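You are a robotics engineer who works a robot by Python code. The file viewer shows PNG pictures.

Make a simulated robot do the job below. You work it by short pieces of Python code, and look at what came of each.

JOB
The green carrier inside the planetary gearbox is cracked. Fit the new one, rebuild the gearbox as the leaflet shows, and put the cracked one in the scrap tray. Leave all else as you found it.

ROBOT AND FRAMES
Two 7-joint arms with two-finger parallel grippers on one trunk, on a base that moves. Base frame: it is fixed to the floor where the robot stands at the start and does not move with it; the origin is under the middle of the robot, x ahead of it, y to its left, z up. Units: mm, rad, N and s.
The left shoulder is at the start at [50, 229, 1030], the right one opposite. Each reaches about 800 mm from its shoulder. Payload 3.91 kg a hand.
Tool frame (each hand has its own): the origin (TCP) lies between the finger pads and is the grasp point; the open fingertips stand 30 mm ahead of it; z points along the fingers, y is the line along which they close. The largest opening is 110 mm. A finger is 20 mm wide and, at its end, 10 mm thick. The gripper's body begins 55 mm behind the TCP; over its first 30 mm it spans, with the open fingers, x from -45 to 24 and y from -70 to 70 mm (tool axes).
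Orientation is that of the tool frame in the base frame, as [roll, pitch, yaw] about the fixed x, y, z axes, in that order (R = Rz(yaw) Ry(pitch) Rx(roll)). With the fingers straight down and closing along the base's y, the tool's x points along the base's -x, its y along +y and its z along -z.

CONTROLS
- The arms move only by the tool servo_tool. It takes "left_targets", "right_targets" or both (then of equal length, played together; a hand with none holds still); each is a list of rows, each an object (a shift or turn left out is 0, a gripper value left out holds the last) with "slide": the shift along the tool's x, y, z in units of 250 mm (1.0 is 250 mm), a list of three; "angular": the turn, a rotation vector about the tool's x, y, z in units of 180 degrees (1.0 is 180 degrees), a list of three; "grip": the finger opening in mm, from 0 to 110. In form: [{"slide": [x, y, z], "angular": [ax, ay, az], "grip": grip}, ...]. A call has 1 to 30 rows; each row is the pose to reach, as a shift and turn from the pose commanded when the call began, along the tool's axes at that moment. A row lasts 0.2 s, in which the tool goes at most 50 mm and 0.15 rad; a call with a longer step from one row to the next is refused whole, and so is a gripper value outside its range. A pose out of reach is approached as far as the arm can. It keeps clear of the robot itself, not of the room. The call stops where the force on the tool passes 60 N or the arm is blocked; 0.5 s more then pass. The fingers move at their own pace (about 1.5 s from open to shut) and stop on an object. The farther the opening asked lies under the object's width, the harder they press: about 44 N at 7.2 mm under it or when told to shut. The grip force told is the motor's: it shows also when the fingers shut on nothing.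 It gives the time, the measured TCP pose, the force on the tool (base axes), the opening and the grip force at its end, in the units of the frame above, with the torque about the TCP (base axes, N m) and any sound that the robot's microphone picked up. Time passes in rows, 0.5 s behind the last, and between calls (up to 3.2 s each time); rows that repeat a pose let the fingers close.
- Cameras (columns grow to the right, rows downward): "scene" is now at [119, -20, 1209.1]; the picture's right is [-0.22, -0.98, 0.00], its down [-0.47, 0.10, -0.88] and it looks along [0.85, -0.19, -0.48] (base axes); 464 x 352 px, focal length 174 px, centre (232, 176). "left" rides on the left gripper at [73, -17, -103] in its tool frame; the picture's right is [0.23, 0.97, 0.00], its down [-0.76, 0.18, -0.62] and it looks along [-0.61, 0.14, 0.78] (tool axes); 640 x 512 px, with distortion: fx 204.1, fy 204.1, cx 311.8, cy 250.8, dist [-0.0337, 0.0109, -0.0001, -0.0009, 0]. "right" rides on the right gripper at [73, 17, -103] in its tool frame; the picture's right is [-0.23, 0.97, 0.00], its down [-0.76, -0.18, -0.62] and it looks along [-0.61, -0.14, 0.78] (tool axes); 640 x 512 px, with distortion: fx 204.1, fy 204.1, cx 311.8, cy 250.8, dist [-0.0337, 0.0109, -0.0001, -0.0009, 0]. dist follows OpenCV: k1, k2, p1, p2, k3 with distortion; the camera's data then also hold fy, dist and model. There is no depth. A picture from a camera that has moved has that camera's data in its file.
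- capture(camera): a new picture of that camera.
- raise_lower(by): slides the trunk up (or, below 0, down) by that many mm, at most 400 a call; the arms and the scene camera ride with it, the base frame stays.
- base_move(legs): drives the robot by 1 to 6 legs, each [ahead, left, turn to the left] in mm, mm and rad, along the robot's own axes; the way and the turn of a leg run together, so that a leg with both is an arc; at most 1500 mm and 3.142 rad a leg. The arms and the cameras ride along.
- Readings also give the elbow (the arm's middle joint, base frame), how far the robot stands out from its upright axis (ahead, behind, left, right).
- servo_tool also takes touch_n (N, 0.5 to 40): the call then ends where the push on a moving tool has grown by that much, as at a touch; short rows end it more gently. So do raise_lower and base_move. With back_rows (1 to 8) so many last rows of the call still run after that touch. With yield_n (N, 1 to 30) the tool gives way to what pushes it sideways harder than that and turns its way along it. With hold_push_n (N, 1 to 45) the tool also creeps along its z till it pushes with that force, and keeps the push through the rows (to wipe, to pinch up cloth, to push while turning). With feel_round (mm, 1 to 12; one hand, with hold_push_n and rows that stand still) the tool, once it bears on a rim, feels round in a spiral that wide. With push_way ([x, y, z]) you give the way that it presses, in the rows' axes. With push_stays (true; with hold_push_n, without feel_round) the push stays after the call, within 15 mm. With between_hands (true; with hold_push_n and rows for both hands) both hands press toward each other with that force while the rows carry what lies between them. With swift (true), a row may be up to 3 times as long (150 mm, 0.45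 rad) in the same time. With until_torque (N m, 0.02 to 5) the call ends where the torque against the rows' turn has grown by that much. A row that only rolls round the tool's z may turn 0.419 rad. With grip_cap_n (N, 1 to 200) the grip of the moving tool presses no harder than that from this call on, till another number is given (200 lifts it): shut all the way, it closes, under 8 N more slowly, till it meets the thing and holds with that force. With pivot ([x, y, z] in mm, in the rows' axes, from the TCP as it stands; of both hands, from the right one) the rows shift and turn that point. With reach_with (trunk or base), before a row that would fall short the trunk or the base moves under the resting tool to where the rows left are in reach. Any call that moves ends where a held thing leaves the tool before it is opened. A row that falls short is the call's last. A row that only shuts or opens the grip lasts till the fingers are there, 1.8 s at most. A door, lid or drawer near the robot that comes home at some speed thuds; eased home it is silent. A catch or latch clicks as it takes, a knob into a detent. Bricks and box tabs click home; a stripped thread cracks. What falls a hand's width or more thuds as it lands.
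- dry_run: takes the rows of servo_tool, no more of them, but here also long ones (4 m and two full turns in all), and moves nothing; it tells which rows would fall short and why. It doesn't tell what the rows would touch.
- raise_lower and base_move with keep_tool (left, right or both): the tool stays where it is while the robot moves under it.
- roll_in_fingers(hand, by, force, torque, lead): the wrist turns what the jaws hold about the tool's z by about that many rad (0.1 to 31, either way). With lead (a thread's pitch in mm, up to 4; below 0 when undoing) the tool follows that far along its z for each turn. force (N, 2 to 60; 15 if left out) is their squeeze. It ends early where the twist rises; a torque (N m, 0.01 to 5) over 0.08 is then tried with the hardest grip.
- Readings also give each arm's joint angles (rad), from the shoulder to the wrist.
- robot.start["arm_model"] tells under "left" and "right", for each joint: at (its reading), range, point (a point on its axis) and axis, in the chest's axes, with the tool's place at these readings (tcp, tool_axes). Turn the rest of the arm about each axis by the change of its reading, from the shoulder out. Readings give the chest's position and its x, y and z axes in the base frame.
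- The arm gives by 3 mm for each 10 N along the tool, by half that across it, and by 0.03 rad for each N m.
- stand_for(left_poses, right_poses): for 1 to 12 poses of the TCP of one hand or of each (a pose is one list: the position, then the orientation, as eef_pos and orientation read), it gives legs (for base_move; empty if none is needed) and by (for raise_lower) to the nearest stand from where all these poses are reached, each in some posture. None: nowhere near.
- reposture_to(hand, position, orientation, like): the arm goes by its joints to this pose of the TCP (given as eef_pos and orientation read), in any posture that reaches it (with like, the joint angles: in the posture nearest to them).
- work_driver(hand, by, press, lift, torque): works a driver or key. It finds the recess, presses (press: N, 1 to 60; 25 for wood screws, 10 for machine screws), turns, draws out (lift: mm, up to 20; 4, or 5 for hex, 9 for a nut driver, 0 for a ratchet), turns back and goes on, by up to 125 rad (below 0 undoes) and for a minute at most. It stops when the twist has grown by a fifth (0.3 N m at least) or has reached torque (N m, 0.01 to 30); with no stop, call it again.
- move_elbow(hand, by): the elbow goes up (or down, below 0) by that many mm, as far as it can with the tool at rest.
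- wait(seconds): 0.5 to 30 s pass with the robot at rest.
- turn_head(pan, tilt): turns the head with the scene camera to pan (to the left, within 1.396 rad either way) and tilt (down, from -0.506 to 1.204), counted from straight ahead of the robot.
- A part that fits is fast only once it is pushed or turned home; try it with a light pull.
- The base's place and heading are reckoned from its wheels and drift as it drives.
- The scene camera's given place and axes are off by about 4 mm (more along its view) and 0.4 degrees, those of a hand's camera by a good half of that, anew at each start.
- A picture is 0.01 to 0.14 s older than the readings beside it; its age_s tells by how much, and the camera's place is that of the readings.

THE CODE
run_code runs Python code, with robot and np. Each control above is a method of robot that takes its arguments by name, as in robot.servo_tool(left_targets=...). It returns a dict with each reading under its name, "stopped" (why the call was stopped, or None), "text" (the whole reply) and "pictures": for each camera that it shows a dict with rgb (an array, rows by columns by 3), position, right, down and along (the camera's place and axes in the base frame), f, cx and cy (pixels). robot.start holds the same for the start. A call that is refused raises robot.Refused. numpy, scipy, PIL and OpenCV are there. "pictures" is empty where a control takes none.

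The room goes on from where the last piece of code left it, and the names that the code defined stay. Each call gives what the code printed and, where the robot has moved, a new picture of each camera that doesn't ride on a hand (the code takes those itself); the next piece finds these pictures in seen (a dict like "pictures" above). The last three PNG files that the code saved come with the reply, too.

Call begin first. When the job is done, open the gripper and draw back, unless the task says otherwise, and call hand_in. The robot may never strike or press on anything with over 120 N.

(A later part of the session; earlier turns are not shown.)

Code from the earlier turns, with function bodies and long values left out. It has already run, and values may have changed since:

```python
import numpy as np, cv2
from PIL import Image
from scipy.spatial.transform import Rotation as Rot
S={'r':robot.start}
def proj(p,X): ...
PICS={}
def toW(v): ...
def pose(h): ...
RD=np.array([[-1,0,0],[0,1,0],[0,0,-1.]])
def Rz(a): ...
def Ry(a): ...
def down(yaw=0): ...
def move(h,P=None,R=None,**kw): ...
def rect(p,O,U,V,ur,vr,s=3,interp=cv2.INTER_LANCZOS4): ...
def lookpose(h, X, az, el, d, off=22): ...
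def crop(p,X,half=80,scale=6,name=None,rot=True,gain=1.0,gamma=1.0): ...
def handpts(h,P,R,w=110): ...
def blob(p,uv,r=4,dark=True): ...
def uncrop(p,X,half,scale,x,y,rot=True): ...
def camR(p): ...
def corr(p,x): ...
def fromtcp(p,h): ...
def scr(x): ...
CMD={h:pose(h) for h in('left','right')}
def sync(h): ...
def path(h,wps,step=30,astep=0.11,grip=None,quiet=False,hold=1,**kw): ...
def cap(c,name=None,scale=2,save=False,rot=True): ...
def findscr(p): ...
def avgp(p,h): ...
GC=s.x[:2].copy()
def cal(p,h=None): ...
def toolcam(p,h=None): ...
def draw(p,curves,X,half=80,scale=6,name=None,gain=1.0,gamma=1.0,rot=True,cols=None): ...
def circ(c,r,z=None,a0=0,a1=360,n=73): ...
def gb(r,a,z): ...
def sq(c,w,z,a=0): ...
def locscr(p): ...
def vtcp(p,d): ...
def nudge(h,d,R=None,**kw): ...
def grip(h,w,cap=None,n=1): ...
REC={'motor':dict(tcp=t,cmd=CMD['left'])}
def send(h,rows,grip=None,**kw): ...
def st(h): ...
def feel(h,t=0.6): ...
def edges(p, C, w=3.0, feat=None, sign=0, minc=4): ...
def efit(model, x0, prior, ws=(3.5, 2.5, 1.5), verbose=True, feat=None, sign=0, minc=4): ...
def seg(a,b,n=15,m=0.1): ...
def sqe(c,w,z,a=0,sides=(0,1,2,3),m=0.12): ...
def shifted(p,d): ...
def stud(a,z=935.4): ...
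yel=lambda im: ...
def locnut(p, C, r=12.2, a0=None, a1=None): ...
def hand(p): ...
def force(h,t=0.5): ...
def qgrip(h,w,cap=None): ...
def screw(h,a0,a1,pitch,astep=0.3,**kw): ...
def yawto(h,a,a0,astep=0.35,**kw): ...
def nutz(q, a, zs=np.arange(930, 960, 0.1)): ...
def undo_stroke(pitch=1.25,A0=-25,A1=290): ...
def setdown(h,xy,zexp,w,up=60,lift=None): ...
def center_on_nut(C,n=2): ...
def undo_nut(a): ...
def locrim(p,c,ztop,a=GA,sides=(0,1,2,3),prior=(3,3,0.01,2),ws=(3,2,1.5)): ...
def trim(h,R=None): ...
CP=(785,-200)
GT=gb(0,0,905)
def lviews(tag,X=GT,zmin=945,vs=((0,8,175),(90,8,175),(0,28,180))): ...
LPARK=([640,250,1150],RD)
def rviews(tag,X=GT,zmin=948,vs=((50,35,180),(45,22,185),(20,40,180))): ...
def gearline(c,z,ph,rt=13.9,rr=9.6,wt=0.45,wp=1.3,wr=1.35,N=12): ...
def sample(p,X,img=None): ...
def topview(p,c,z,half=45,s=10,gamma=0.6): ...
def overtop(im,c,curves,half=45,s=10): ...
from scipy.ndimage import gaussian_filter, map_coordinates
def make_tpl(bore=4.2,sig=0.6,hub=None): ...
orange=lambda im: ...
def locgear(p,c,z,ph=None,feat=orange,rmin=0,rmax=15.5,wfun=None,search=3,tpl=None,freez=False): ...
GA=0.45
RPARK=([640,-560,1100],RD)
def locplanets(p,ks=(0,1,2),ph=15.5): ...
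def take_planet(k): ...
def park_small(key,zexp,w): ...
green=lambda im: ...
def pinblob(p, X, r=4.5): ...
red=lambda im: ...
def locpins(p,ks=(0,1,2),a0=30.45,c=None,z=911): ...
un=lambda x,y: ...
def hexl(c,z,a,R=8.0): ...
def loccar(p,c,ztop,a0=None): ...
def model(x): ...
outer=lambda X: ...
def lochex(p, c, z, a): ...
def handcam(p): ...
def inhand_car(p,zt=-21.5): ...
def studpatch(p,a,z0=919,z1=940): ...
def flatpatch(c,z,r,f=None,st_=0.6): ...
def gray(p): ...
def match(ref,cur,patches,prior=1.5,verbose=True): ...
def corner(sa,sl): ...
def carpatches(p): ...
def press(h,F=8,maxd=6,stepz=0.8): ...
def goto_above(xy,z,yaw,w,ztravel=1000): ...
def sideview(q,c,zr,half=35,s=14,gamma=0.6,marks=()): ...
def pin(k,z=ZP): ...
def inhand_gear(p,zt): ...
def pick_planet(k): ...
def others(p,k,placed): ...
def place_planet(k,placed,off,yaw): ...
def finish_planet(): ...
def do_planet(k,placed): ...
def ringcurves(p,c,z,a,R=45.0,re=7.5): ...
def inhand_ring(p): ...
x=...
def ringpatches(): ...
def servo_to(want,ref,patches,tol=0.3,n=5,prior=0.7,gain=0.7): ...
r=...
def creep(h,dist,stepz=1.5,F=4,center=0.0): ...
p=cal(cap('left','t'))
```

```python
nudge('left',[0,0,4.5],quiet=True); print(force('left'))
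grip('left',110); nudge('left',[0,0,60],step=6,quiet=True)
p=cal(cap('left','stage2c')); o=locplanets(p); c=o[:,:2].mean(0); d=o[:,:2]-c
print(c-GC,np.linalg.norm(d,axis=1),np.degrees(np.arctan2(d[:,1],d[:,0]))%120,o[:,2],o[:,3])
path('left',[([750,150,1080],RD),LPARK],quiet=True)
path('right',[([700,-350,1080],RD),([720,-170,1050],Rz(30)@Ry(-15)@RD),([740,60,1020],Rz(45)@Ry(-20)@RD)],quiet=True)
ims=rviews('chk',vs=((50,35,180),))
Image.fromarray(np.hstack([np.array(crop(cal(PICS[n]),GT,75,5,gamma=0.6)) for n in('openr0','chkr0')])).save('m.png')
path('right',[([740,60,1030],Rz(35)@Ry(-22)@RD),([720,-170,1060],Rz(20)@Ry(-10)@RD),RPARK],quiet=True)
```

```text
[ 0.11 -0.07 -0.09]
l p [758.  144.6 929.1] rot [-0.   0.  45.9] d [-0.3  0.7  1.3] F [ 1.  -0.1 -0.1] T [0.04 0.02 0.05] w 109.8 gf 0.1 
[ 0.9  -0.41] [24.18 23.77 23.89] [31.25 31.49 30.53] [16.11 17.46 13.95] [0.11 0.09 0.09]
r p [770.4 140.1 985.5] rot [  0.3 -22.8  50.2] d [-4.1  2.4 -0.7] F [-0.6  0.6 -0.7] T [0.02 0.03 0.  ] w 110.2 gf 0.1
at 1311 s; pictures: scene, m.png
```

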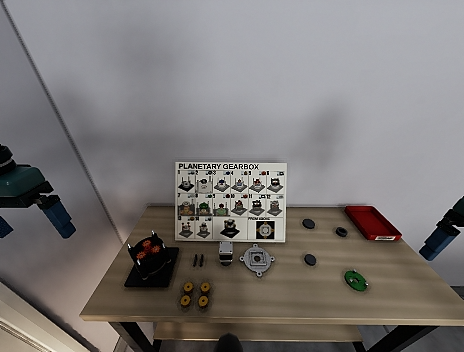

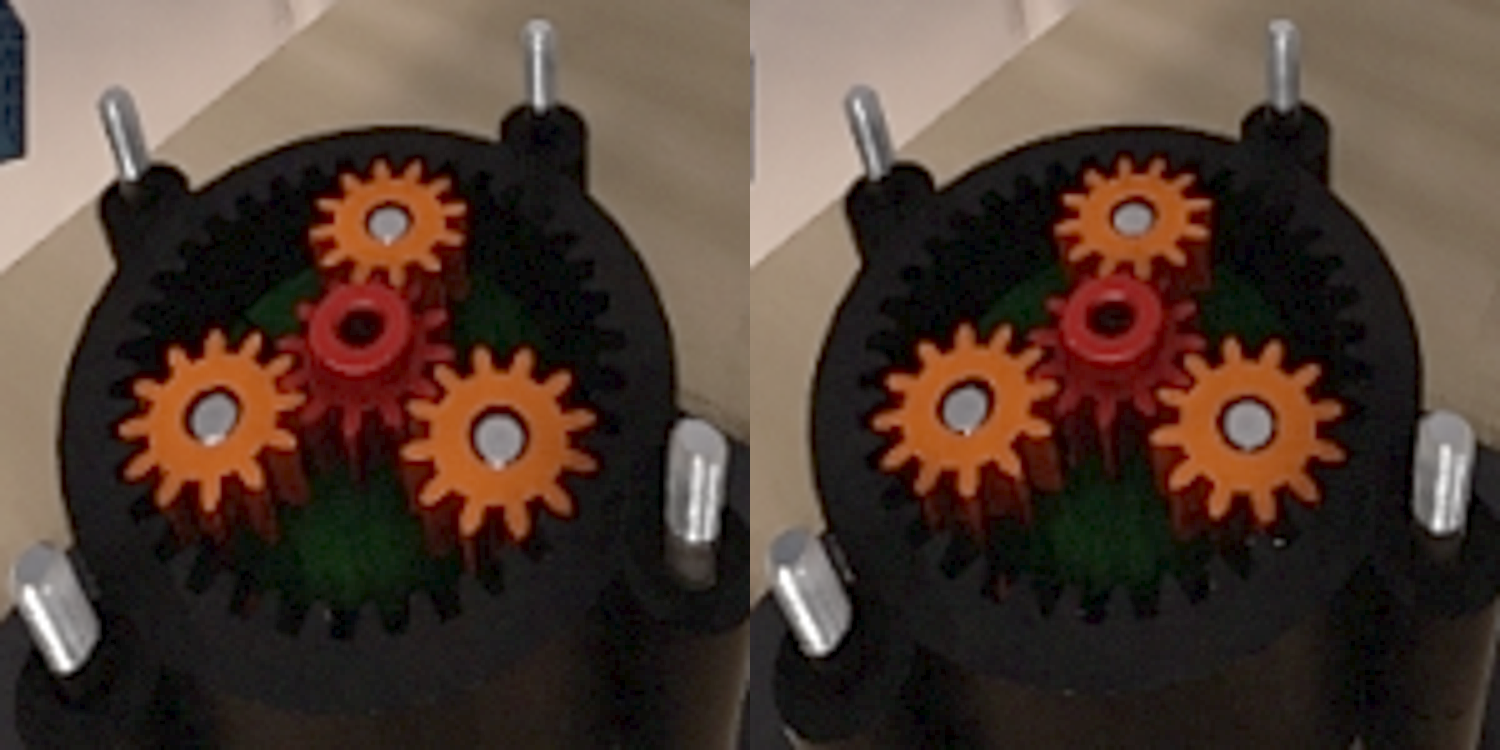

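```python
path('left',[([720,100,1050],RD)],quiet=True)
goto_above(CP,885,GA,62)
def locholes(p,c,z,a):
    N=np.array([[c[0]+52*np.cos(np.radians(a+90*k)),c[1]+52*np.sin(np.radians(a+90*k)),z] for k in range(4)])
    return N
for i in range(2):
    p=cal(cap('left','t')); x,cs=locrim(p,(785,-200) if i==0 else x,835.0,ws=(5,3,2,1.5) if i==0 else (3,2,1.5)); e=x[:2]-hand(p)[:2]; print(e,hand(p)); assert np.linalg.norm(e)<6
    nudge('left',[e[0]*0.85,e[1]*0.85,-7],down(x[3]),quiet=True)
r=nudge('left',[0,0,-17],step=1,touch_n=3); assert r['stopped']
nudge('left',[0,0,1.4],quiet=True); grip('left',0,cap=35)
r=nudge('left',[0,0,10],step=2,touch_n=6); assert not r['stopped']
goto_above(GC,984,GA,None,ztravel=1010)
p=cal(cap('left','cov_h'))
A,B=handcam(cal(PICS['cov_up'])),handcam(p)
pt=[flatpatch([52*np.cos(t),52*np.sin(t)],-31.5,6.5) for t in np.radians([0,90,180,270])]+[flatpatch([-23,0],-24.5,6),flatpatch([23,0],-24.5,6)]
Bq=match(A,B,pt,prior=3); dC=B['position']-Bq['position']; print('cover shift in hand',dC)
Image.fromarray(np.hstack([draw(k,[X[[0,-1]] for X in pt],[0,0,-28],115,4,gamma=0.6) for k in(A,B)])).save('m.png')
print(hand(cal(PICS['cov_up'])),hand(p))
```

```text
fit [ 785.68 -199.3   835.      0.44] n 120 / 120 med 0.35
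[-0.39 -1.04] [ 786.07 -198.26  885.12]
fit [ 784.97 -200.88  835.      0.35] n 119 / 120 med 0.41
[-1.19 -0.35] [ 786.16 -200.53  878.42]
l p [ 785.5 -200.4  857.6] rot [ 0.1 -0.2  0.3] d [1.9 0.8 0. ] F [ 0.7 -0.1  0.7] T [-0.03  0.02 -0.01] w 62.1 gf 0.2 ['stopped in row 16 (left hand) TOUCH']
l p [ 784.8 -199.4  860.6] rot [ 0.1 -0.2  0.3] d [1.1 1.8 1.6] F [-0.1 -0.1  0.1] T [-0.02  0.05  0.  ] w 49.4 gf 33.5 
l p [ 786.  -199.4  869.8] rot [ 0.1 -0.2  0.3] d [2.3 1.8 0.8] F [-0.  -0.1 -1.4] T [-0.01  0.   -0.01] w 49.4 gf 33.5 
match d [-2.6  -0.02  0.6 ] ncc [0.99 0.96 0.99 0.99 0.99 0.99]
cover shift in hand [ 2.6   0.02 -0.6 ]
[759.36 144.88 983.52] [759.61 146.96 983.86]
at 1334 s; pictures: scene, m.png
```

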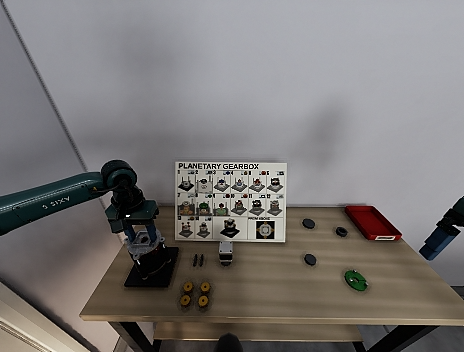

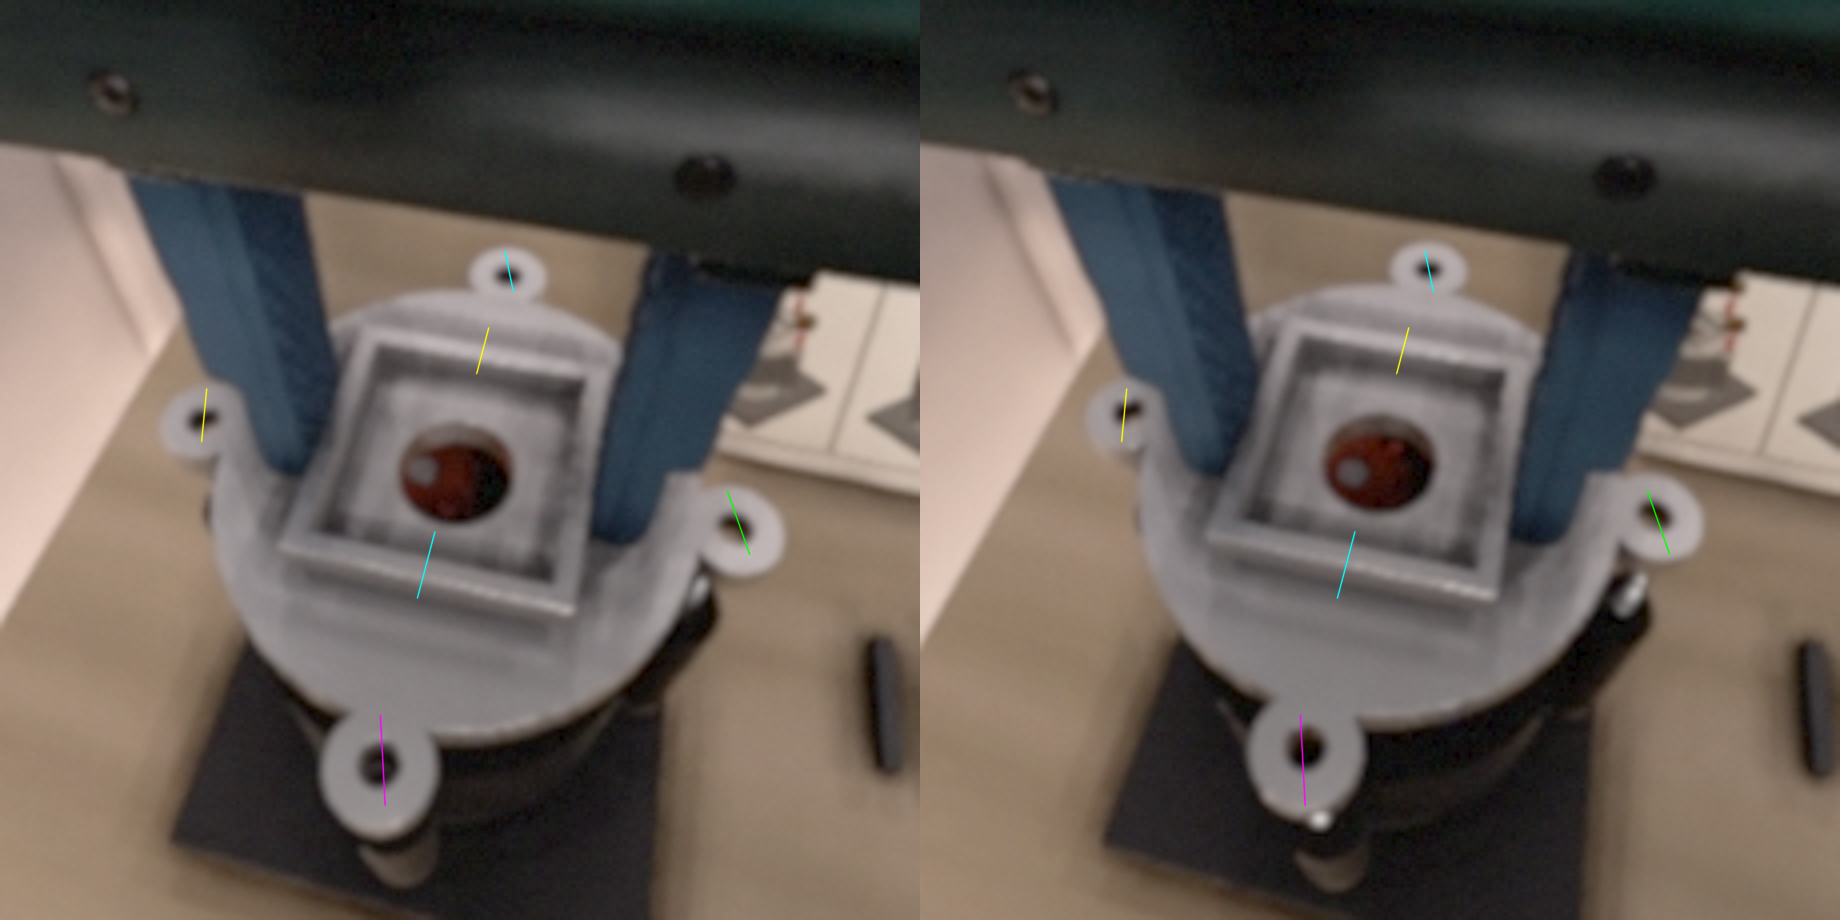

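```python
def cover_inhand(p,z):
    q=handcam(p)
    def model(x):
        out=[]
        for k in range(4):
            t=np.radians(x[3]+90*k); c=[x[0]+52*np.cos(t),x[1]+52*np.sin(t),x[2]]
            out.append((q,circ(c,x[4],n=20)))
        return out
    return efit(model,[1,0,z,0,2.8],[3,3,1.5,2,0.5],ws=(4,2.5,1.5))
xa=cover_inhand(cal(PICS['cov_up']),-31.3); xb=cover_inhand(cal(PICS['cov_h']),-31.9)
# anchored reference with the planets in view
refC=cal(PICS['openl2']); o=locplanets(refC); refC=shifted(refC,np.r_[GC-o[:,:2].mean(0),0])
CPAT=[corner(-1,1),corner(-1,-1),flatpatch(stud(180,858)+[-5,0,0],858,7)]
for n in('cov_grasp','cov_up','cov_h'):
    q=match(refC,cal(PICS[n]),CPAT,prior=0.5); print(n,hand(q))
```

```text
fit [ -0.73  -0.04 -32.32  -0.13   2.94] n 80 / 80 med 0.19
fit [  1.92  -0.   -32.95   0.17   2.91] n 80 / 80 med 0.17
match d [0.19 3.   0.69] ncc [0.97 0.96 0.28]
cov_grasp [760.1  147.34 953.75]
match d [-0.07  0.26  0.44] ncc [1.   0.99 0.61]
cov_up [759.3  145.14 983.97]
match d [0.55 0.38 0.32] ncc [1.   0.99 0.63]
cov_h [760.16 147.34 984.19]
at 1334 s; pictures: none, as the robot has not moved
```

```python
CPAT=CPAT[:2]; wantC=GC-np.array([1.92,0.05])
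trim('left',down(0.3))
nudge('left',[0,0,-3],quiet=True)
q=servo_to(wantC,refC,CPAT,prior=0.5)
f=creep('left',14,1.0,4,center=0.12)
p=cal(cap('left','t')); q=match(refC,p,CPAT,prior=0.5); print(hand(q)); crop(handcam(p),[0,0,-28],115,5,'m',gamma=0.6);
```

```text
hand [759.72 146.22 981.24] err [-2.92 -0.86]
   hand [757.4  146.15 982.25] err [-0.6 -0.8]
   hand [756.44 145.53 981.32] err [ 0.36 -0.17]
   hand [756.49 145.38 981.22] err [ 0.31 -0.03]
   hand [756.57 145.38 981.31] err [ 0.23 -0.02]
   z 980.8 cmd 980.0 [ 0.2 -0.  -1.7] [ 0.03  0.03 -0.05] 
   z 979.2 cmd 979.0 [ 0.1  0.3 -1.5] [-0.01  0.05  0.  ] 
   z 979.7 cmd 978.0 [-0.  -0.2 -1.9] [-0.02  0.04 -0.01] 
   z 977.6 cmd 977.0 [-0.1  0.2 -1.9] [-0.    0.03  0.01] 
   z 977.2 cmd 976.0 [-0.2  0.1 -1.7] [ 0.01 -0.01 -0.01] 
   z 976.5 cmd 975.0 [-0.4  0.8 -1.2] [0.11 0.02 0.05] 
   z 973.9 cmd 974.0 [-0.4  0.5 -2. ] [ 0.04  0.03 -0.04] 
   z 973.4 cmd 973.0 [-0.3  0.2 -1.4] [ 0.02 -0.01 -0.01] 
   z 971.8 cmd 972.0 [-0.4  0.1 -1.4] [ 0.01 -0.03  0.  ] 
   z 970.7 cmd 971.0 [ 0.1  0.  -1.5] [ 0.03 -0.01  0.05] 
   z 971.2 cmd 970.0 [-0.2  0.  -1.5] [0.   0.   0.02] 
   z 968.2 cmd 969.0 [-0.2  0.2 -1.5] [ 0.04 -0.01  0.02] 
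   z 967.6 cmd 968.0 [-0.6 -0.  -1.5] [0.04 0.06 0.01] 
   z 966.5 cmd 967.0 [-0.2 -0.1 -1.5] [0.   0.   0.02] 
match d [0.17 0.99 0.06] ncc [1. 1.]
[756.91 145.01 967.16]
at 1353 s; pictures: scene, m.png
```

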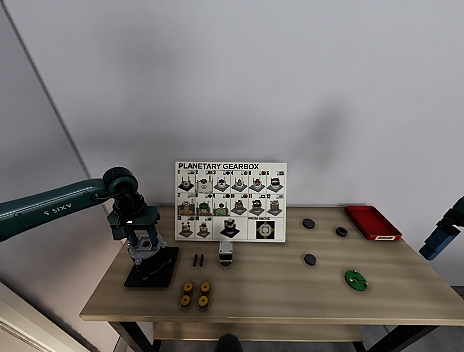

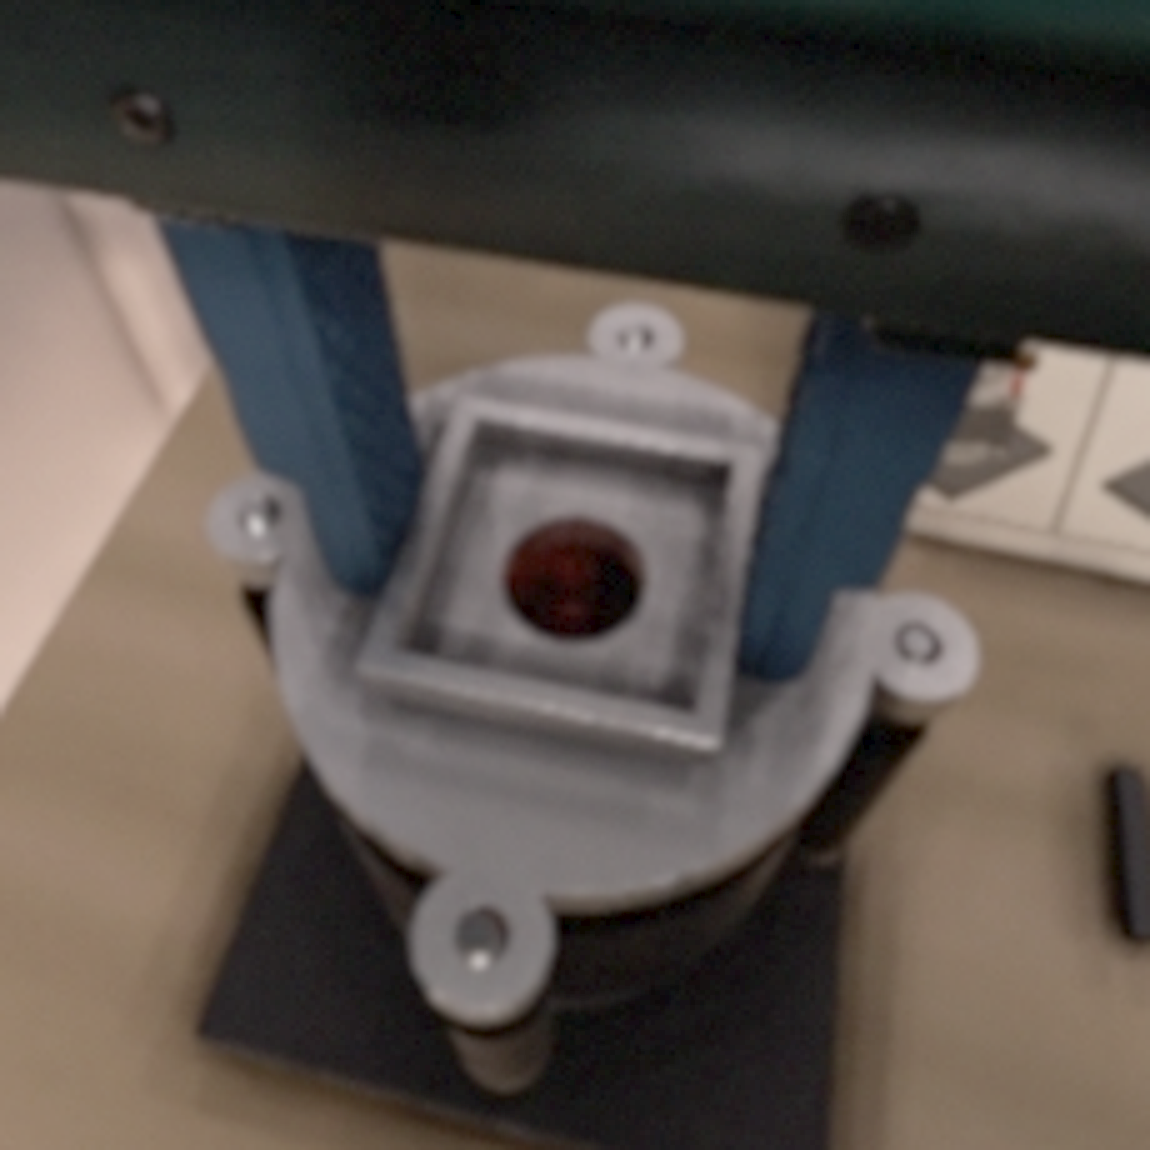

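```python
f=creep('left',19,1.5,7,center=0.12)
p=cal(cap('left','t')); print(hand(p))
if f is not None and hand(p)[2]<955.5:
    nudge('left',[0,0,4],quiet=True); print(force('left'))
    grip('left',62); nudge('left',[0,0,14],step=4,quiet=True)
    p=cal(cap('left','cov1')); x,cs=locrim(p,GC,927.9); print(hand(p))
    Image.fromarray(np.hstack([np.array(crop(cal(PICS[n]),gb(0,0,925),100,4,gamma=0.7)) for n in('cov0','cov1')])).save('m.png')
```

```text
z 965.7 cmd 965.5 [-0.1  0.2 -1.2] [ 0.01 -0.03  0.02] 
   z 963.7 cmd 964.0 [-0.5  0.1 -1.2] [ 0.03 -0.01  0.  ] 
   z 962.3 cmd 962.5 [ 0.3  0.1 -1.9] [-0.04  0.01  0.  ] 
   z 961.5 cmd 961.0 [-0.2  0.4 -1.6] [-0.03  0.01  0.01] 
   z 960.3 cmd 959.5 [-1.1  1.8 -0. ] [0.14 0.01 0.04] 
   z 958.9 cmd 958.0 [-0.3  0.2 -1.5] [-0.   -0.01  0.03] 
   z 956.8 cmd 956.5 [-0.1  0.  -1.4] [ 0.03  0.   -0.01] 
   z 955.8 cmd 955.0 [ 0.2  2.1 -0.8] [0.11 0.04 0.03] 
   z 953.8 cmd 953.5 [-0.3 -0.2 -0.9] [ 0.03  0.01 -0.02] 
   z 953.6 cmd 952.0 [-0.1 -0.4  2. ] [0.1  0.02 0.01] 
   z 953.5 cmd 950.5 [-0.1 -0.1  4.4] [0.24 0.03 0.01] 
   z 953.5 cmd 949.0 [-0.1 -0.2  5.7] [0.26 0.04 0.01] 
   z 953.5 cmd 947.5 [-1.5  0.1 10.2] [0.25 0.09 0.03] 
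[756.91 144.64 954.07]
[-0.4  -0.01  2.8 ]
l p [756.7 145.  953.6] rot [ 0.  -0.2  0.3] d [0.7 0.5 2.1] F [-0.1 -0.1  0.7] T [-0.03  0.05 -0.02] w 62.3 gf 0.0 
fit [759.45 144.82 927.9    0.58] n 120 / 120 med 0.16
[756.89 144.98 965.9 ]
at 1371 s; pictures: scene, m.png
```

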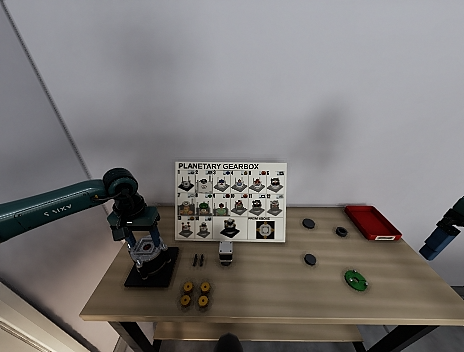

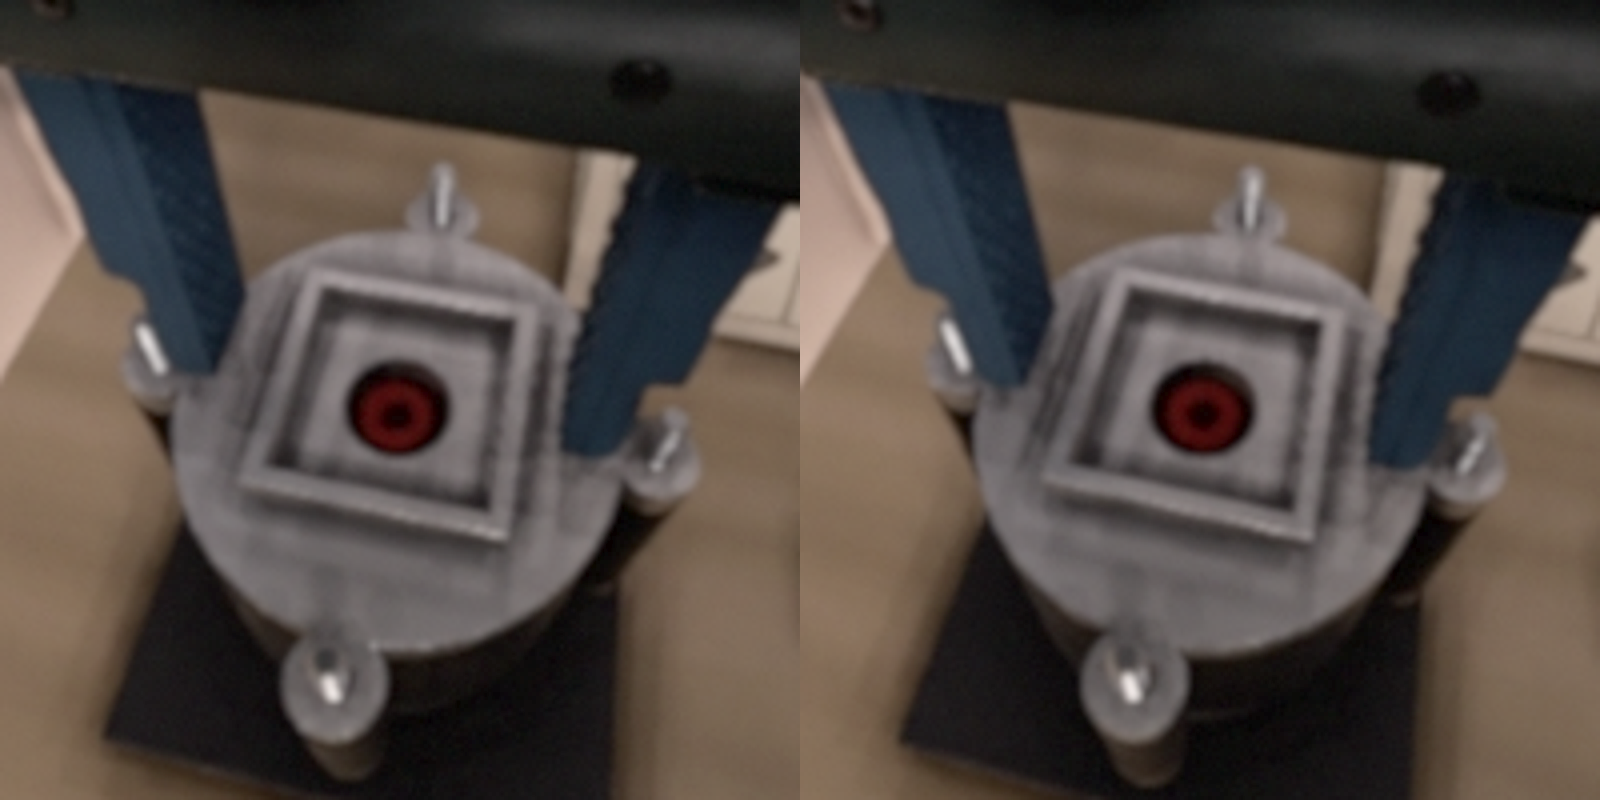

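```python
ZN=834.3
def nuthole(p,C):
    x=efit(lambda x:[(p,circ([x[0],x[1],C[2]],x[2],n=24))],[C[0],C[1],2.8],[3,3,0.3],ws=(3,2,1.5),feat=lambda im:im[...,0]+im[...,1],verbose=False); return x
def pick_nut(a):
    xy=REC[a][0][:2]
    goto_above(xy,880,0,40)
    for i in range(2):
        p=cal(cap('left','t')); X=locnut(p,np.r_[xy,ZN]); hx=nuthole(p,X); xy=hx[:2]; e=xy-hand(p)[:2]; print('nut',X[:2],hx,e,hand(p)); assert np.linalg.norm(e)<6
        nudge('left',[e[0]*0.85,e[1]*0.85,-10 if i==0 else 858.3-hand(p)[2]],step=4,quiet=True)
    p=cal(cap('left','t')); hx=nuthole(p,np.r_[xy,ZN]); zt=ZN-hand(p)[2]; e=hx[:2]-hand(p)[:2]; print('before closing',e,zt)
    if abs(e[0])>0.6:
        nudge('left',[e[0]*0.8,0,0],quiet=True); p=cal(cap('left','t')); hx=nuthole(p,np.r_[xy,ZN]); zt=ZN-hand(p)[2]; print('before closing',hx[:2]-hand(p)[:2],zt)
    grip('left',0,cap=20)
    nudge('left',[0,0,20],step=4,quiet=True)
    p=cal(cap('left','t')); ih=nuthole(handcam(p),np.array([0,0,zt])); print('in hand',ih)
    return ih,zt
def rimloc(p):
    # camera shift from the cover's rim and centre hole (cover taken to be on the gearbox axis)
    def model(x):
        q=shifted(p,x[:3]); return [(q,k) for k in sqe(GC,50.5,927.9,0.5)+sqe(GC,42.6,927.9,0.5)]
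    x=efit(model,[0,0,0],[2,2,0.6],ws=(3,2,1.5),verbose=False); return shifted(p,x)
def over_stud(a,ih,zt):
    C=stud(a); yaw=a+GA
    nudge('left',[0,0,1005-CMD['left'][0][2]],step=20,quiet=True)
    move('left',[C[0],C[1],1005],down(0),quiet=True); yawto('left',yaw,0,astep=0.25)
    ztip=936.8+14.4-zt
    move('left',[C[0],C[1],ztip+6],step=8,quiet=True); trim('left')
    want=C[:2]-(Rz(yaw)@np.array([ih[0],0,0]))[:2]
    for k in range(5):
        p=cal(cap('left','t')); q=rimloc(p); e=want-hand(q)[:2]; print('   hand',hand(q),'err',e); assert np.linalg.norm(e)<7
        if (np.linalg.norm(e)<0.35 and k>0) or k==4: break
        g=0.9 if np.linalg.norm(e)>1.5 else 0.7
        nudge('left',[e[0]*g,e[1]*g,ztip+2.5-hand(q)[2] if k==0 else 0],quiet=True)
    draw(q,sqe(GC,50.5,927.9,0.5)+[circ(stud(a,921),8.5)],gb(26,a,930),80,6,'m',gamma=0.7)
    return want
ih,zt=pick_nut(270); want=over_stud(270,ih,zt)
```

```text
nut [655.    15.46] [654.61  15.53   2.86] [-1.31  1.13] [655.92  14.4  881.68]
nut [654.1   15.27] [653.7   15.3    2.84] [-1.23 -0.57] [654.93  15.88 870.43]
before closing [-0.43 -1.18] -23.74379274670855
l p [654.7  16.8 858.3] rot [0.1 0.1 0.2] d [1.8 1.3 0.4] F [-0.5 -0.5 -0.2] T [ 0.01 -0.02 -0.03] w 23.4 gf 16.7 
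in hand [-0.52 -0.    2.9 ]
   hand [760.31  94.78 981.52] err [-1.18 -1.89]
   hand [759.28  93.48 977.25] err [-0.15 -0.59]
   hand [759.24  92.79 977.07] err [-0.11  0.1 ]
at 1392 s; pictures: scene, m.png
```

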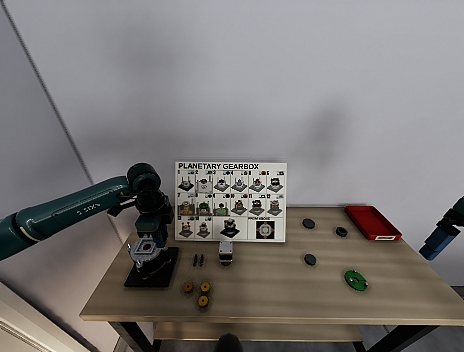

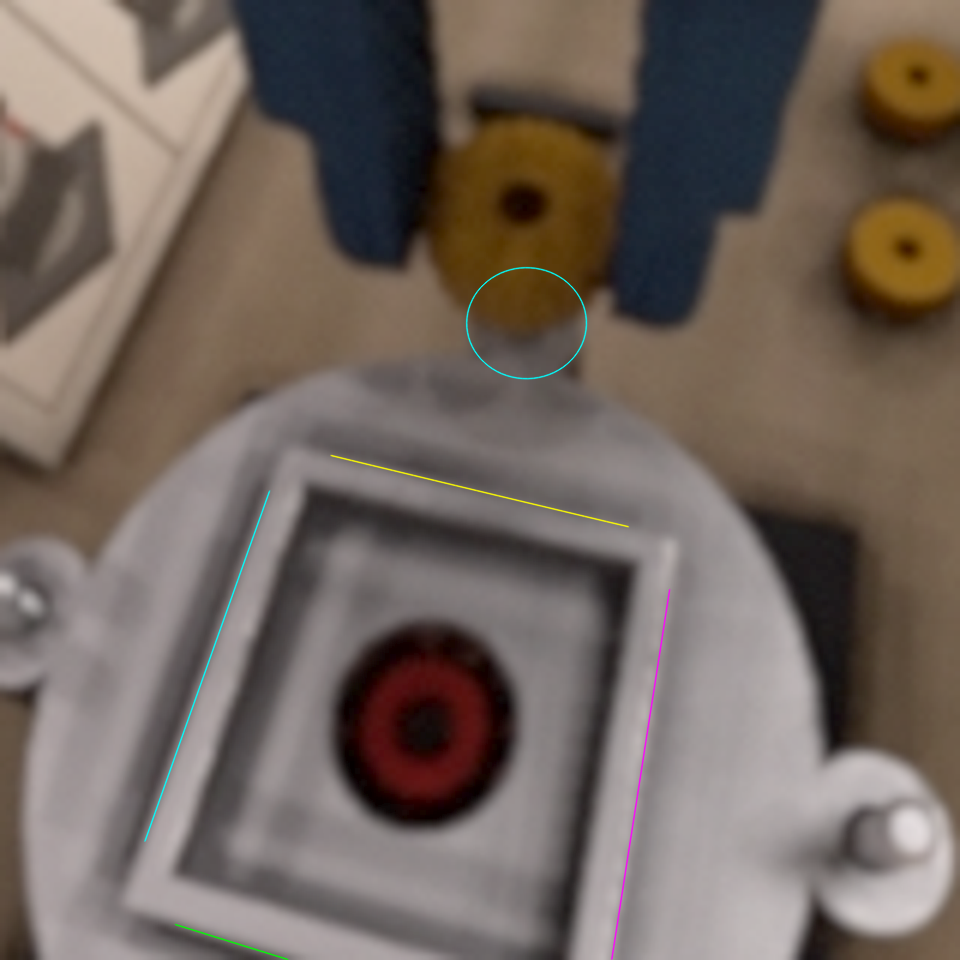

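```python
f=creep('left',20,1.0,3.0,center=0.12)
p=cal(cap('left','t')); q=rimloc(p); print(hand(q),want-hand(q)[:2]); crop(q,gb(52,270,935),40,10,'m',gamma=0.7);
```

```text
z 975.7 cmd 975.9 [-0.1 -0.1 -0.1] [-0.   -0.01 -0.03] 
   z 974.3 cmd 974.9 [-0.2  0.2  0. ] [ 0.02 -0.04 -0.02] 
   z 974.4 cmd 973.9 [-0.1  1.2  1.4] [ 0.08  0.02 -0.02] 
   z 972.2 cmd 972.9 [-0.9  0.5 -0.6] [ 0.02  0.   -0.01] 
   z 972.3 cmd 971.9 [-0.2  0.5 -0.4] [0.02 0.03 0.  ] 
   z 972.1 cmd 970.9 [-0.2  0.8 -0.6] [ 0.02 -0.03  0.05] 
   z 970.2 cmd 969.9 [-0.   0.4 -0.1] [ 0.01 -0.    0.  ] 
   z 969.5 cmd 968.9 [-0.3  2.3  1.6] [ 0.1  -0.01  0.01] 
   z 968.9 cmd 967.9 [ 0.1  0.4 -0.4] [-0.01  0.04  0.  ] 
   z 967.0 cmd 966.9 [-0.3 -0.  -0.4] [ 0.01 -0.    0.01] 
   z 965.5 cmd 965.9 [-0.  -0.3 -0.7] [ 0.03 -0.02 -0.02] 
   z 965.0 cmd 964.9 [-0.1  0.5 -0.1] [ 0.02  0.03 -0.01] 
   z 965.0 cmd 963.9 [-0.1  0.8 -0.5] [ 0.01  0.04 -0.01] 
   z 962.6 cmd 962.9 [-0.2  0.6 -0.1] [ 0.03 -0.01  0.  ] 
   z 962.6 cmd 961.9 [-3.   1.   2.7] [ 0.04  0.04 -0.04] 
   z 962.6 cmd 960.9 [-0.9  3.3  4.3] [0.09 0.1  0.04] 
[758.51  93.3  963.62] [ 0.62 -0.41]
at 1410 s; pictures: scene, m.png
```

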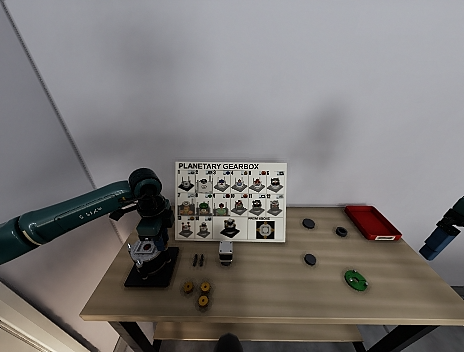

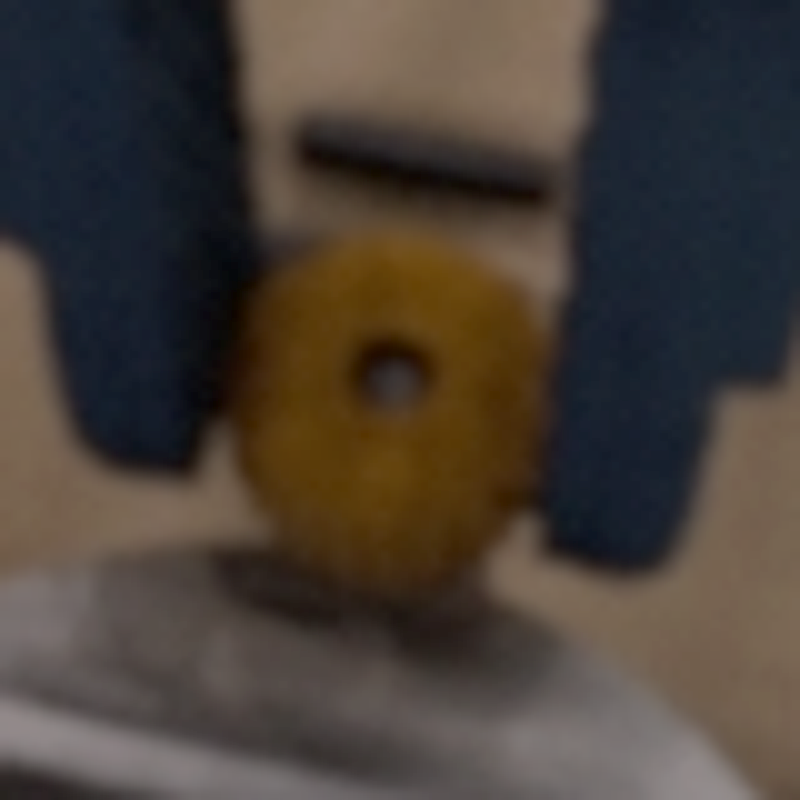

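```python
def tz(h='left'): return toW(S['r'][h+'_wrist_torque'])[2]
def heard(r): return [l for l in r['text'].split('\n') if 'heard' in l]
def screw(h,a0,a1,pitch,dxy=(0,0),da=0.145,**kw):
    P=CMD[h][0].copy(); n=int(np.ceil(abs(np.radians(a1-a0))/da))
    rows=[(P+np.array([dxy[0]*k/n,dxy[1]*k/n,pitch*(a1-a0)*k/n/360]),down(a0+(a1-a0)*k/n)) for k in range(1,n+1)]
    m=min(30,int(165/abs((a1-a0)/n))); done=0; snd=[]
    while rows:
        ch,rows=rows[:m],rows[m:]
        r=send(h,ch,**kw); snd+=heard(r)
        if r['stopped'] or r.get('short'): break
    if snd: print('   ',snd)
    return r
def curyaw(near):
    a=Rot.from_matrix(pose('left')[1]@RD.T).as_euler('xyz',degrees=True)[2]; return a+360*round((near-a)/360)
nudge('left',[0.3,0,0.4],quiet=True); print(force('left'))
for a0,a1 in((270.45,180),(180,90),(90,-25)):
    r=screw('left',a0,a1,1.2,until_torque=0.15); print(r['stopped']); f=force('left'); print(a1,f,tz(),pose('left')[0])
    if r['stopped']: break
nudge('left',[0,0,3],quiet=True); print('pull',force('left'),pose('left')[0]); nudge('left',[0,0,-2],quiet=True); print(force('left'))
```

```text
[-3.18  2.99  4.42]
None
180 [-3.34  3.88  4.47] 0.06 [759.29  92.68 962.2 ]
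None
90 [-2.83  2.73  4.66] 0.0 [759.46  94.08 963.  ]
None
-25 [-0.57  3.31  3.1 ] 0.05 [759.81  93.47 962.5 ]
pull [ 0.44  2.88 -1.59] [759.81  93.47 962.5 ]
[-0.05  2.59  0.76]
at 1422 s; pictures: scene
```

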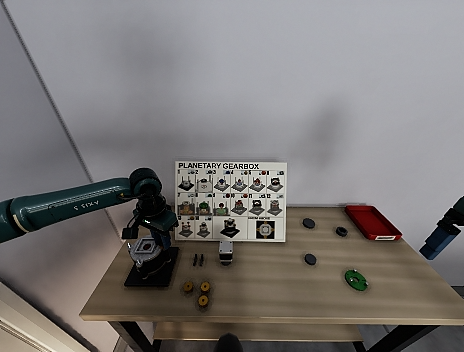

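```python
def nut_height(a,z0,save=None):
    p=cal(cap('left','t')); q=rimloc(p); C=stud(a)
    az=np.degrees(np.arctan2(*(C[:2]-q['position'][:2])[::-1]))
    x=efit(lambda x:[(q,circ([C[0],C[1],x[0]],12.1,a0=az-55,a1=az+55,n=30))],[z0],[4],ws=(4,2.5,1.5),verbose=False)
    if save: draw(q,[circ([C[0],C[1],x[0]],12.1)],stud(a),35,10,save,gamma=0.7)
    return x[0],hand(q)
def reset_and_look(a,afrom,z0,save=None):
    qgrip('left',31)
    va=a+GA; yawto('left',va,afrom); 
    zn,hp=nut_height(a,z0,save); e=stud(a)[:2]-hp[:2]
    nudge('left',[e[0]*0.6,e[1]*0.6,max(zn+24,959.3)-hp[2]],quiet=True)
    yawto('left',290,va); print('nut top',zn.round(1),'hand',hp,'e',e); return zn
def tighten_stroke(tq=0.15,F=20,push=1.2,a0=290,a1=-25,da=0.12):
    qgrip('left',0,F); nudge('left',[0,0,-push],quiet=True); f0=force('left')
    r=screw('left',a0,a1,1.2,until_torque=tq,da=da); t=tz(); f1=force('left'); ya=curyaw(Rot.from_matrix(CMD['left'][1]@RD.T).as_euler('xyz',degrees=True)[2])
    print('   f',f0.round(1),f1.round(1),'T',t,tz(),'z',pose('left')[0][2],r['stopped'] or '')
    return r
zn=reset_and_look(270,-25,938.5,'m')
r=tighten_stroke()
if not r['stopped']: zn=reset_and_look(270,-25,zn-1,'m2')
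```

```text
nut top 944.1 hand [758.66  90.36 962.71] e [0.47 3.05]
   f [-1.   0.5  4.2] [-2.4 -3.5  2.4] T 0.02 0.03 z 965.3 
nut top 942.4 hand [759.59  95.11 965.2 ] e [-0.46 -1.7 ]
at 1448 s; pictures: scene, m.png, m2.png
```

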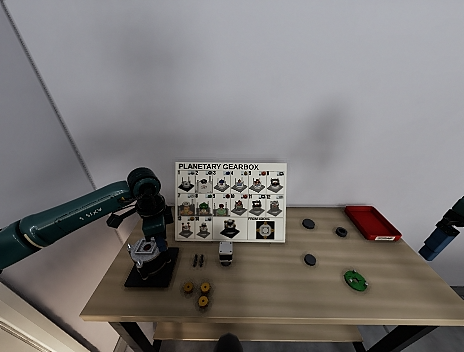

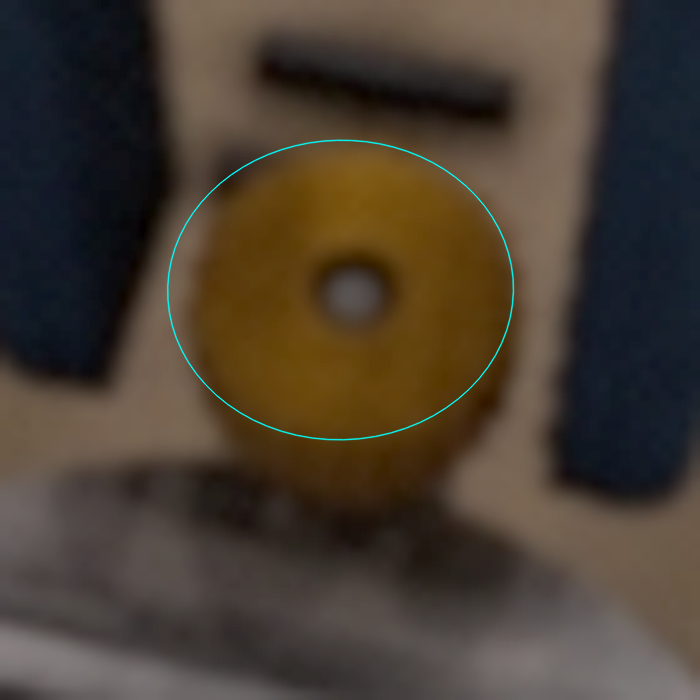

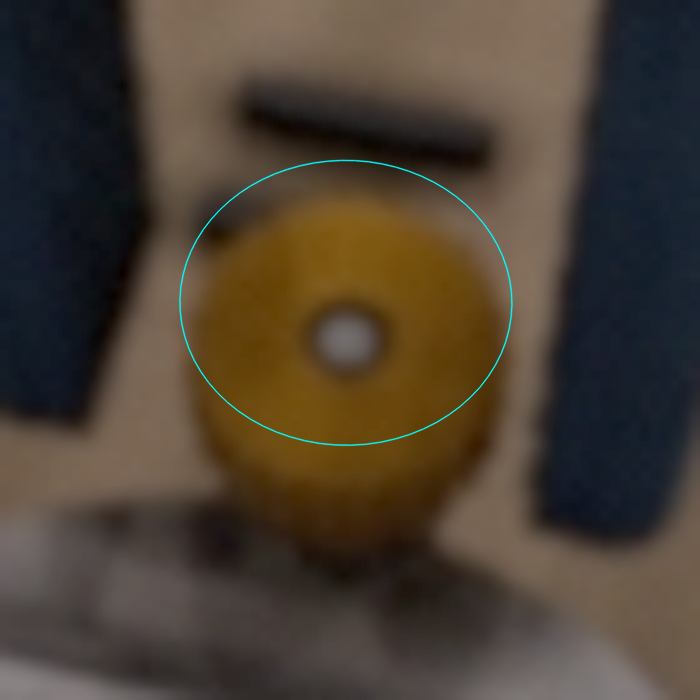

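```python
def rimloc(p,verbose=False):
    best=None
    def model(x):
        q=shifted(p,x[:3]); return [(q,k) for k in sqe(GC,50.5,927.9,0.5)+sqe(GC,42.6,927.9,0.5)]
    # coarse search: bright rim between darker sides
    g=gray(p); mid=np.vstack(sqe(GC,46.5,927.9,0.5)); inn=np.vstack(sqe(GC,39.5,927.9,0.5))
    def sm(q,X):
        m=proj(q,X); ok=(m[:,1]>1)&(m[:,1]<510); return map_coordinates(g,[m[ok,1],m[ok,0]],order=1).mean()
    _,a,b=max((sm(shifted(p,np.array([a,b,0])),mid)-sm(shifted(p,np.array([a,b,0])),inn),a,b) for a in np.arange(-3,3.1,.5) for b in np.arange(-3,3.1,.5))
    x=efit(model,[a,b,0],[2,2,0.6],ws=(2,1.5),verbose=verbose); return shifted(p,x)
def nut_height(a,z0,save=None):
    p=cal(cap('left','t')); q=rimloc(p); C=stud(a)
    az=np.degrees(np.arctan2(*(C[:2]-q['position'][:2])[::-1]))
    x=efit(lambda x:[(q,circ([C[0],C[1],x[0]],12.1,a0=az-55,a1=az+55,n=30))],[z0],[4],ws=(4,2.5,1.5),verbose=False,feat=yel,minc=2)
    print('   shift',q['position']-p['position'])
    if save: draw(q,[circ([C[0],C[1],x[0]],12.1)]+sqe(GC,50.5,927.9,0.5),gb(35,a,930),55,8,save,gamma=0.7)
    return x[0],hand(q)
def reset_and_look(a,afrom,z0,zh,save=None):
    qgrip('left',31)
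    va=a+GA; yawto('left',va,afrom); nudge('left',[0,0,0],quiet=True)
    zn,hp=nut_height(a,z0,save); e=np.clip(stud(a)[:2]-hp[:2],-1.5,1.5)
    nudge('left',[e[0]*0.6,e[1]*0.6,zh-hp[2]],quiet=True,step=2)
    yawto('left',290,va); print('nut top',zn.round(1),'hand',hp,'e',e); return zn
zn=reset_and_look(270,290,937.5,961,'m')
r=tighten_stroke()
if not r['stopped']: zn=reset_and_look(270,-25,zn-1,960,'m2')
```

```text
shift [-0.76  0.86  0.63]
nut top 936.6 hand [759.02  94.61 966.5 ] e [ 0.11 -1.2 ]
   f [-0.6  2.3  4.6] [-0.   3.   4.3] T 0.03 0.0 z 959.7 
   shift [ 0.45  0.21 -0.03]
nut top 936.4 hand [760.24  92.91 958.2 ] e [-1.12  0.5 ]
at 1472 s; pictures: scene, m.png, m2.png
```

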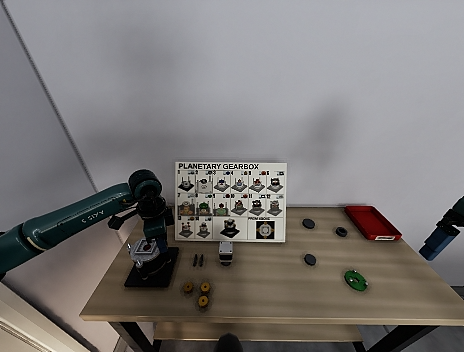

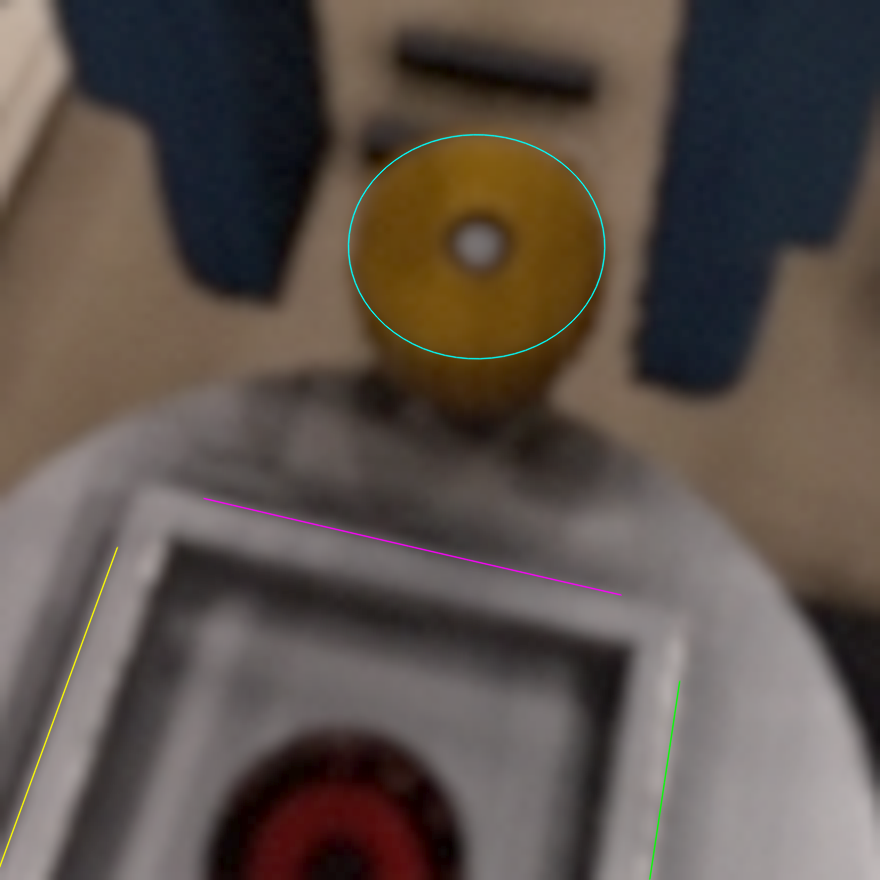

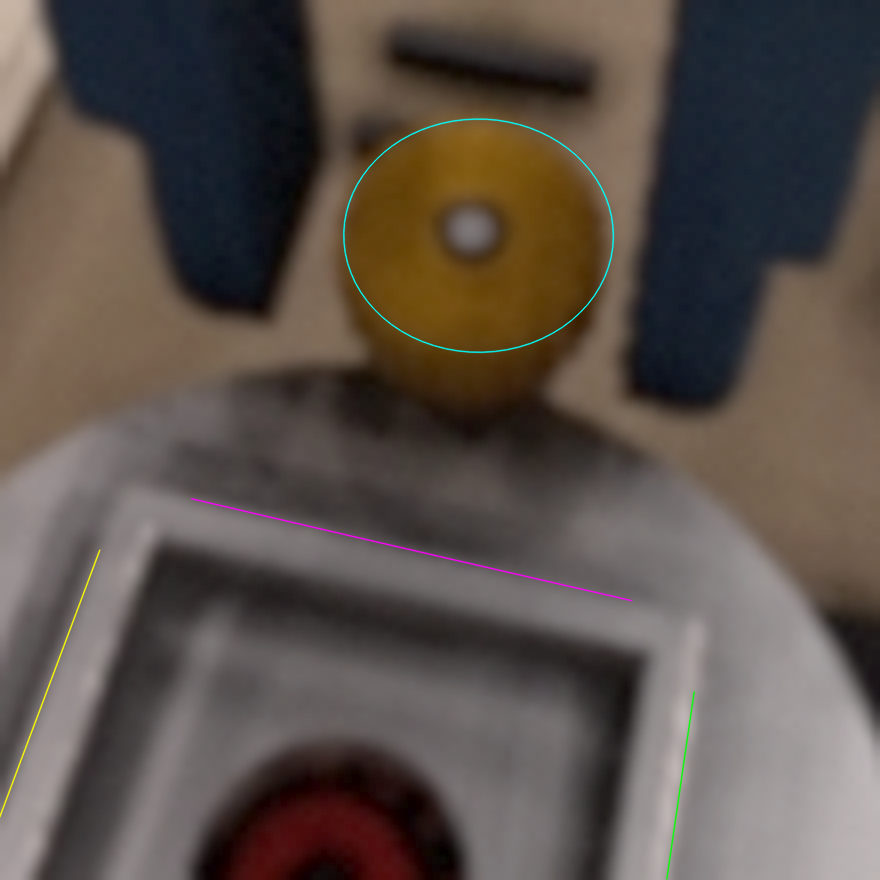

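```python
def reset_and_look(a,afrom,z0,zh,save=None,look=True):
    nudge('left',[0,0,1.5],quiet=True); qgrip('left',31); nudge('left',[0,0,1.0],quiet=True)
    va=a+GA; yawto('left',va,afrom); nudge('left',[0,0,0],quiet=True)
    zn,hp=nut_height(a,z0,save); e=np.clip(stud(a)[:2]-hp[:2],-1.5,1.5)
    nudge('left',[e[0]*0.6,e[1]*0.6,zh-hp[2]],quiet=True,step=2)
    yawto('left',290,va); print('nut top',zn.round(1),'hand',hp,'e',e); return zn
for k in range(2):
    r=tighten_stroke(tq=0.12,push=0.8,da=0.09)
    if r['stopped']: st('left'); break
    zn=reset_and_look(270,-25,zn-1,960,'m2')
```

```text
f [-0.  -0.2 -0.1] [2.8 0.3 2.1] T 0.03 0.03 z 958.2 
   shift [-0.62  0.36  1.35]
nut top 936.2 hand [759.61  92.93 960.9 ] e [-0.49  0.48]
   f [-0.1  2.4  0. ] [ 0.3 -0.1 -0.2] T -0.07 -0.01 z 958.3 stopped in row 29 (left hand): the torque grew by the amount asked; the commanded pose is now the measured one
l p [759.4  93.3 958.3] rot [ 0.2 -0.2 -6. ] d [0. 0. 0.] F [ 0.8 -0.2  0.4] T [-0.01 -0.04 -0.01] w 23.4 gf 21.4
at 1512 s; pictures: scene, m2.png
```

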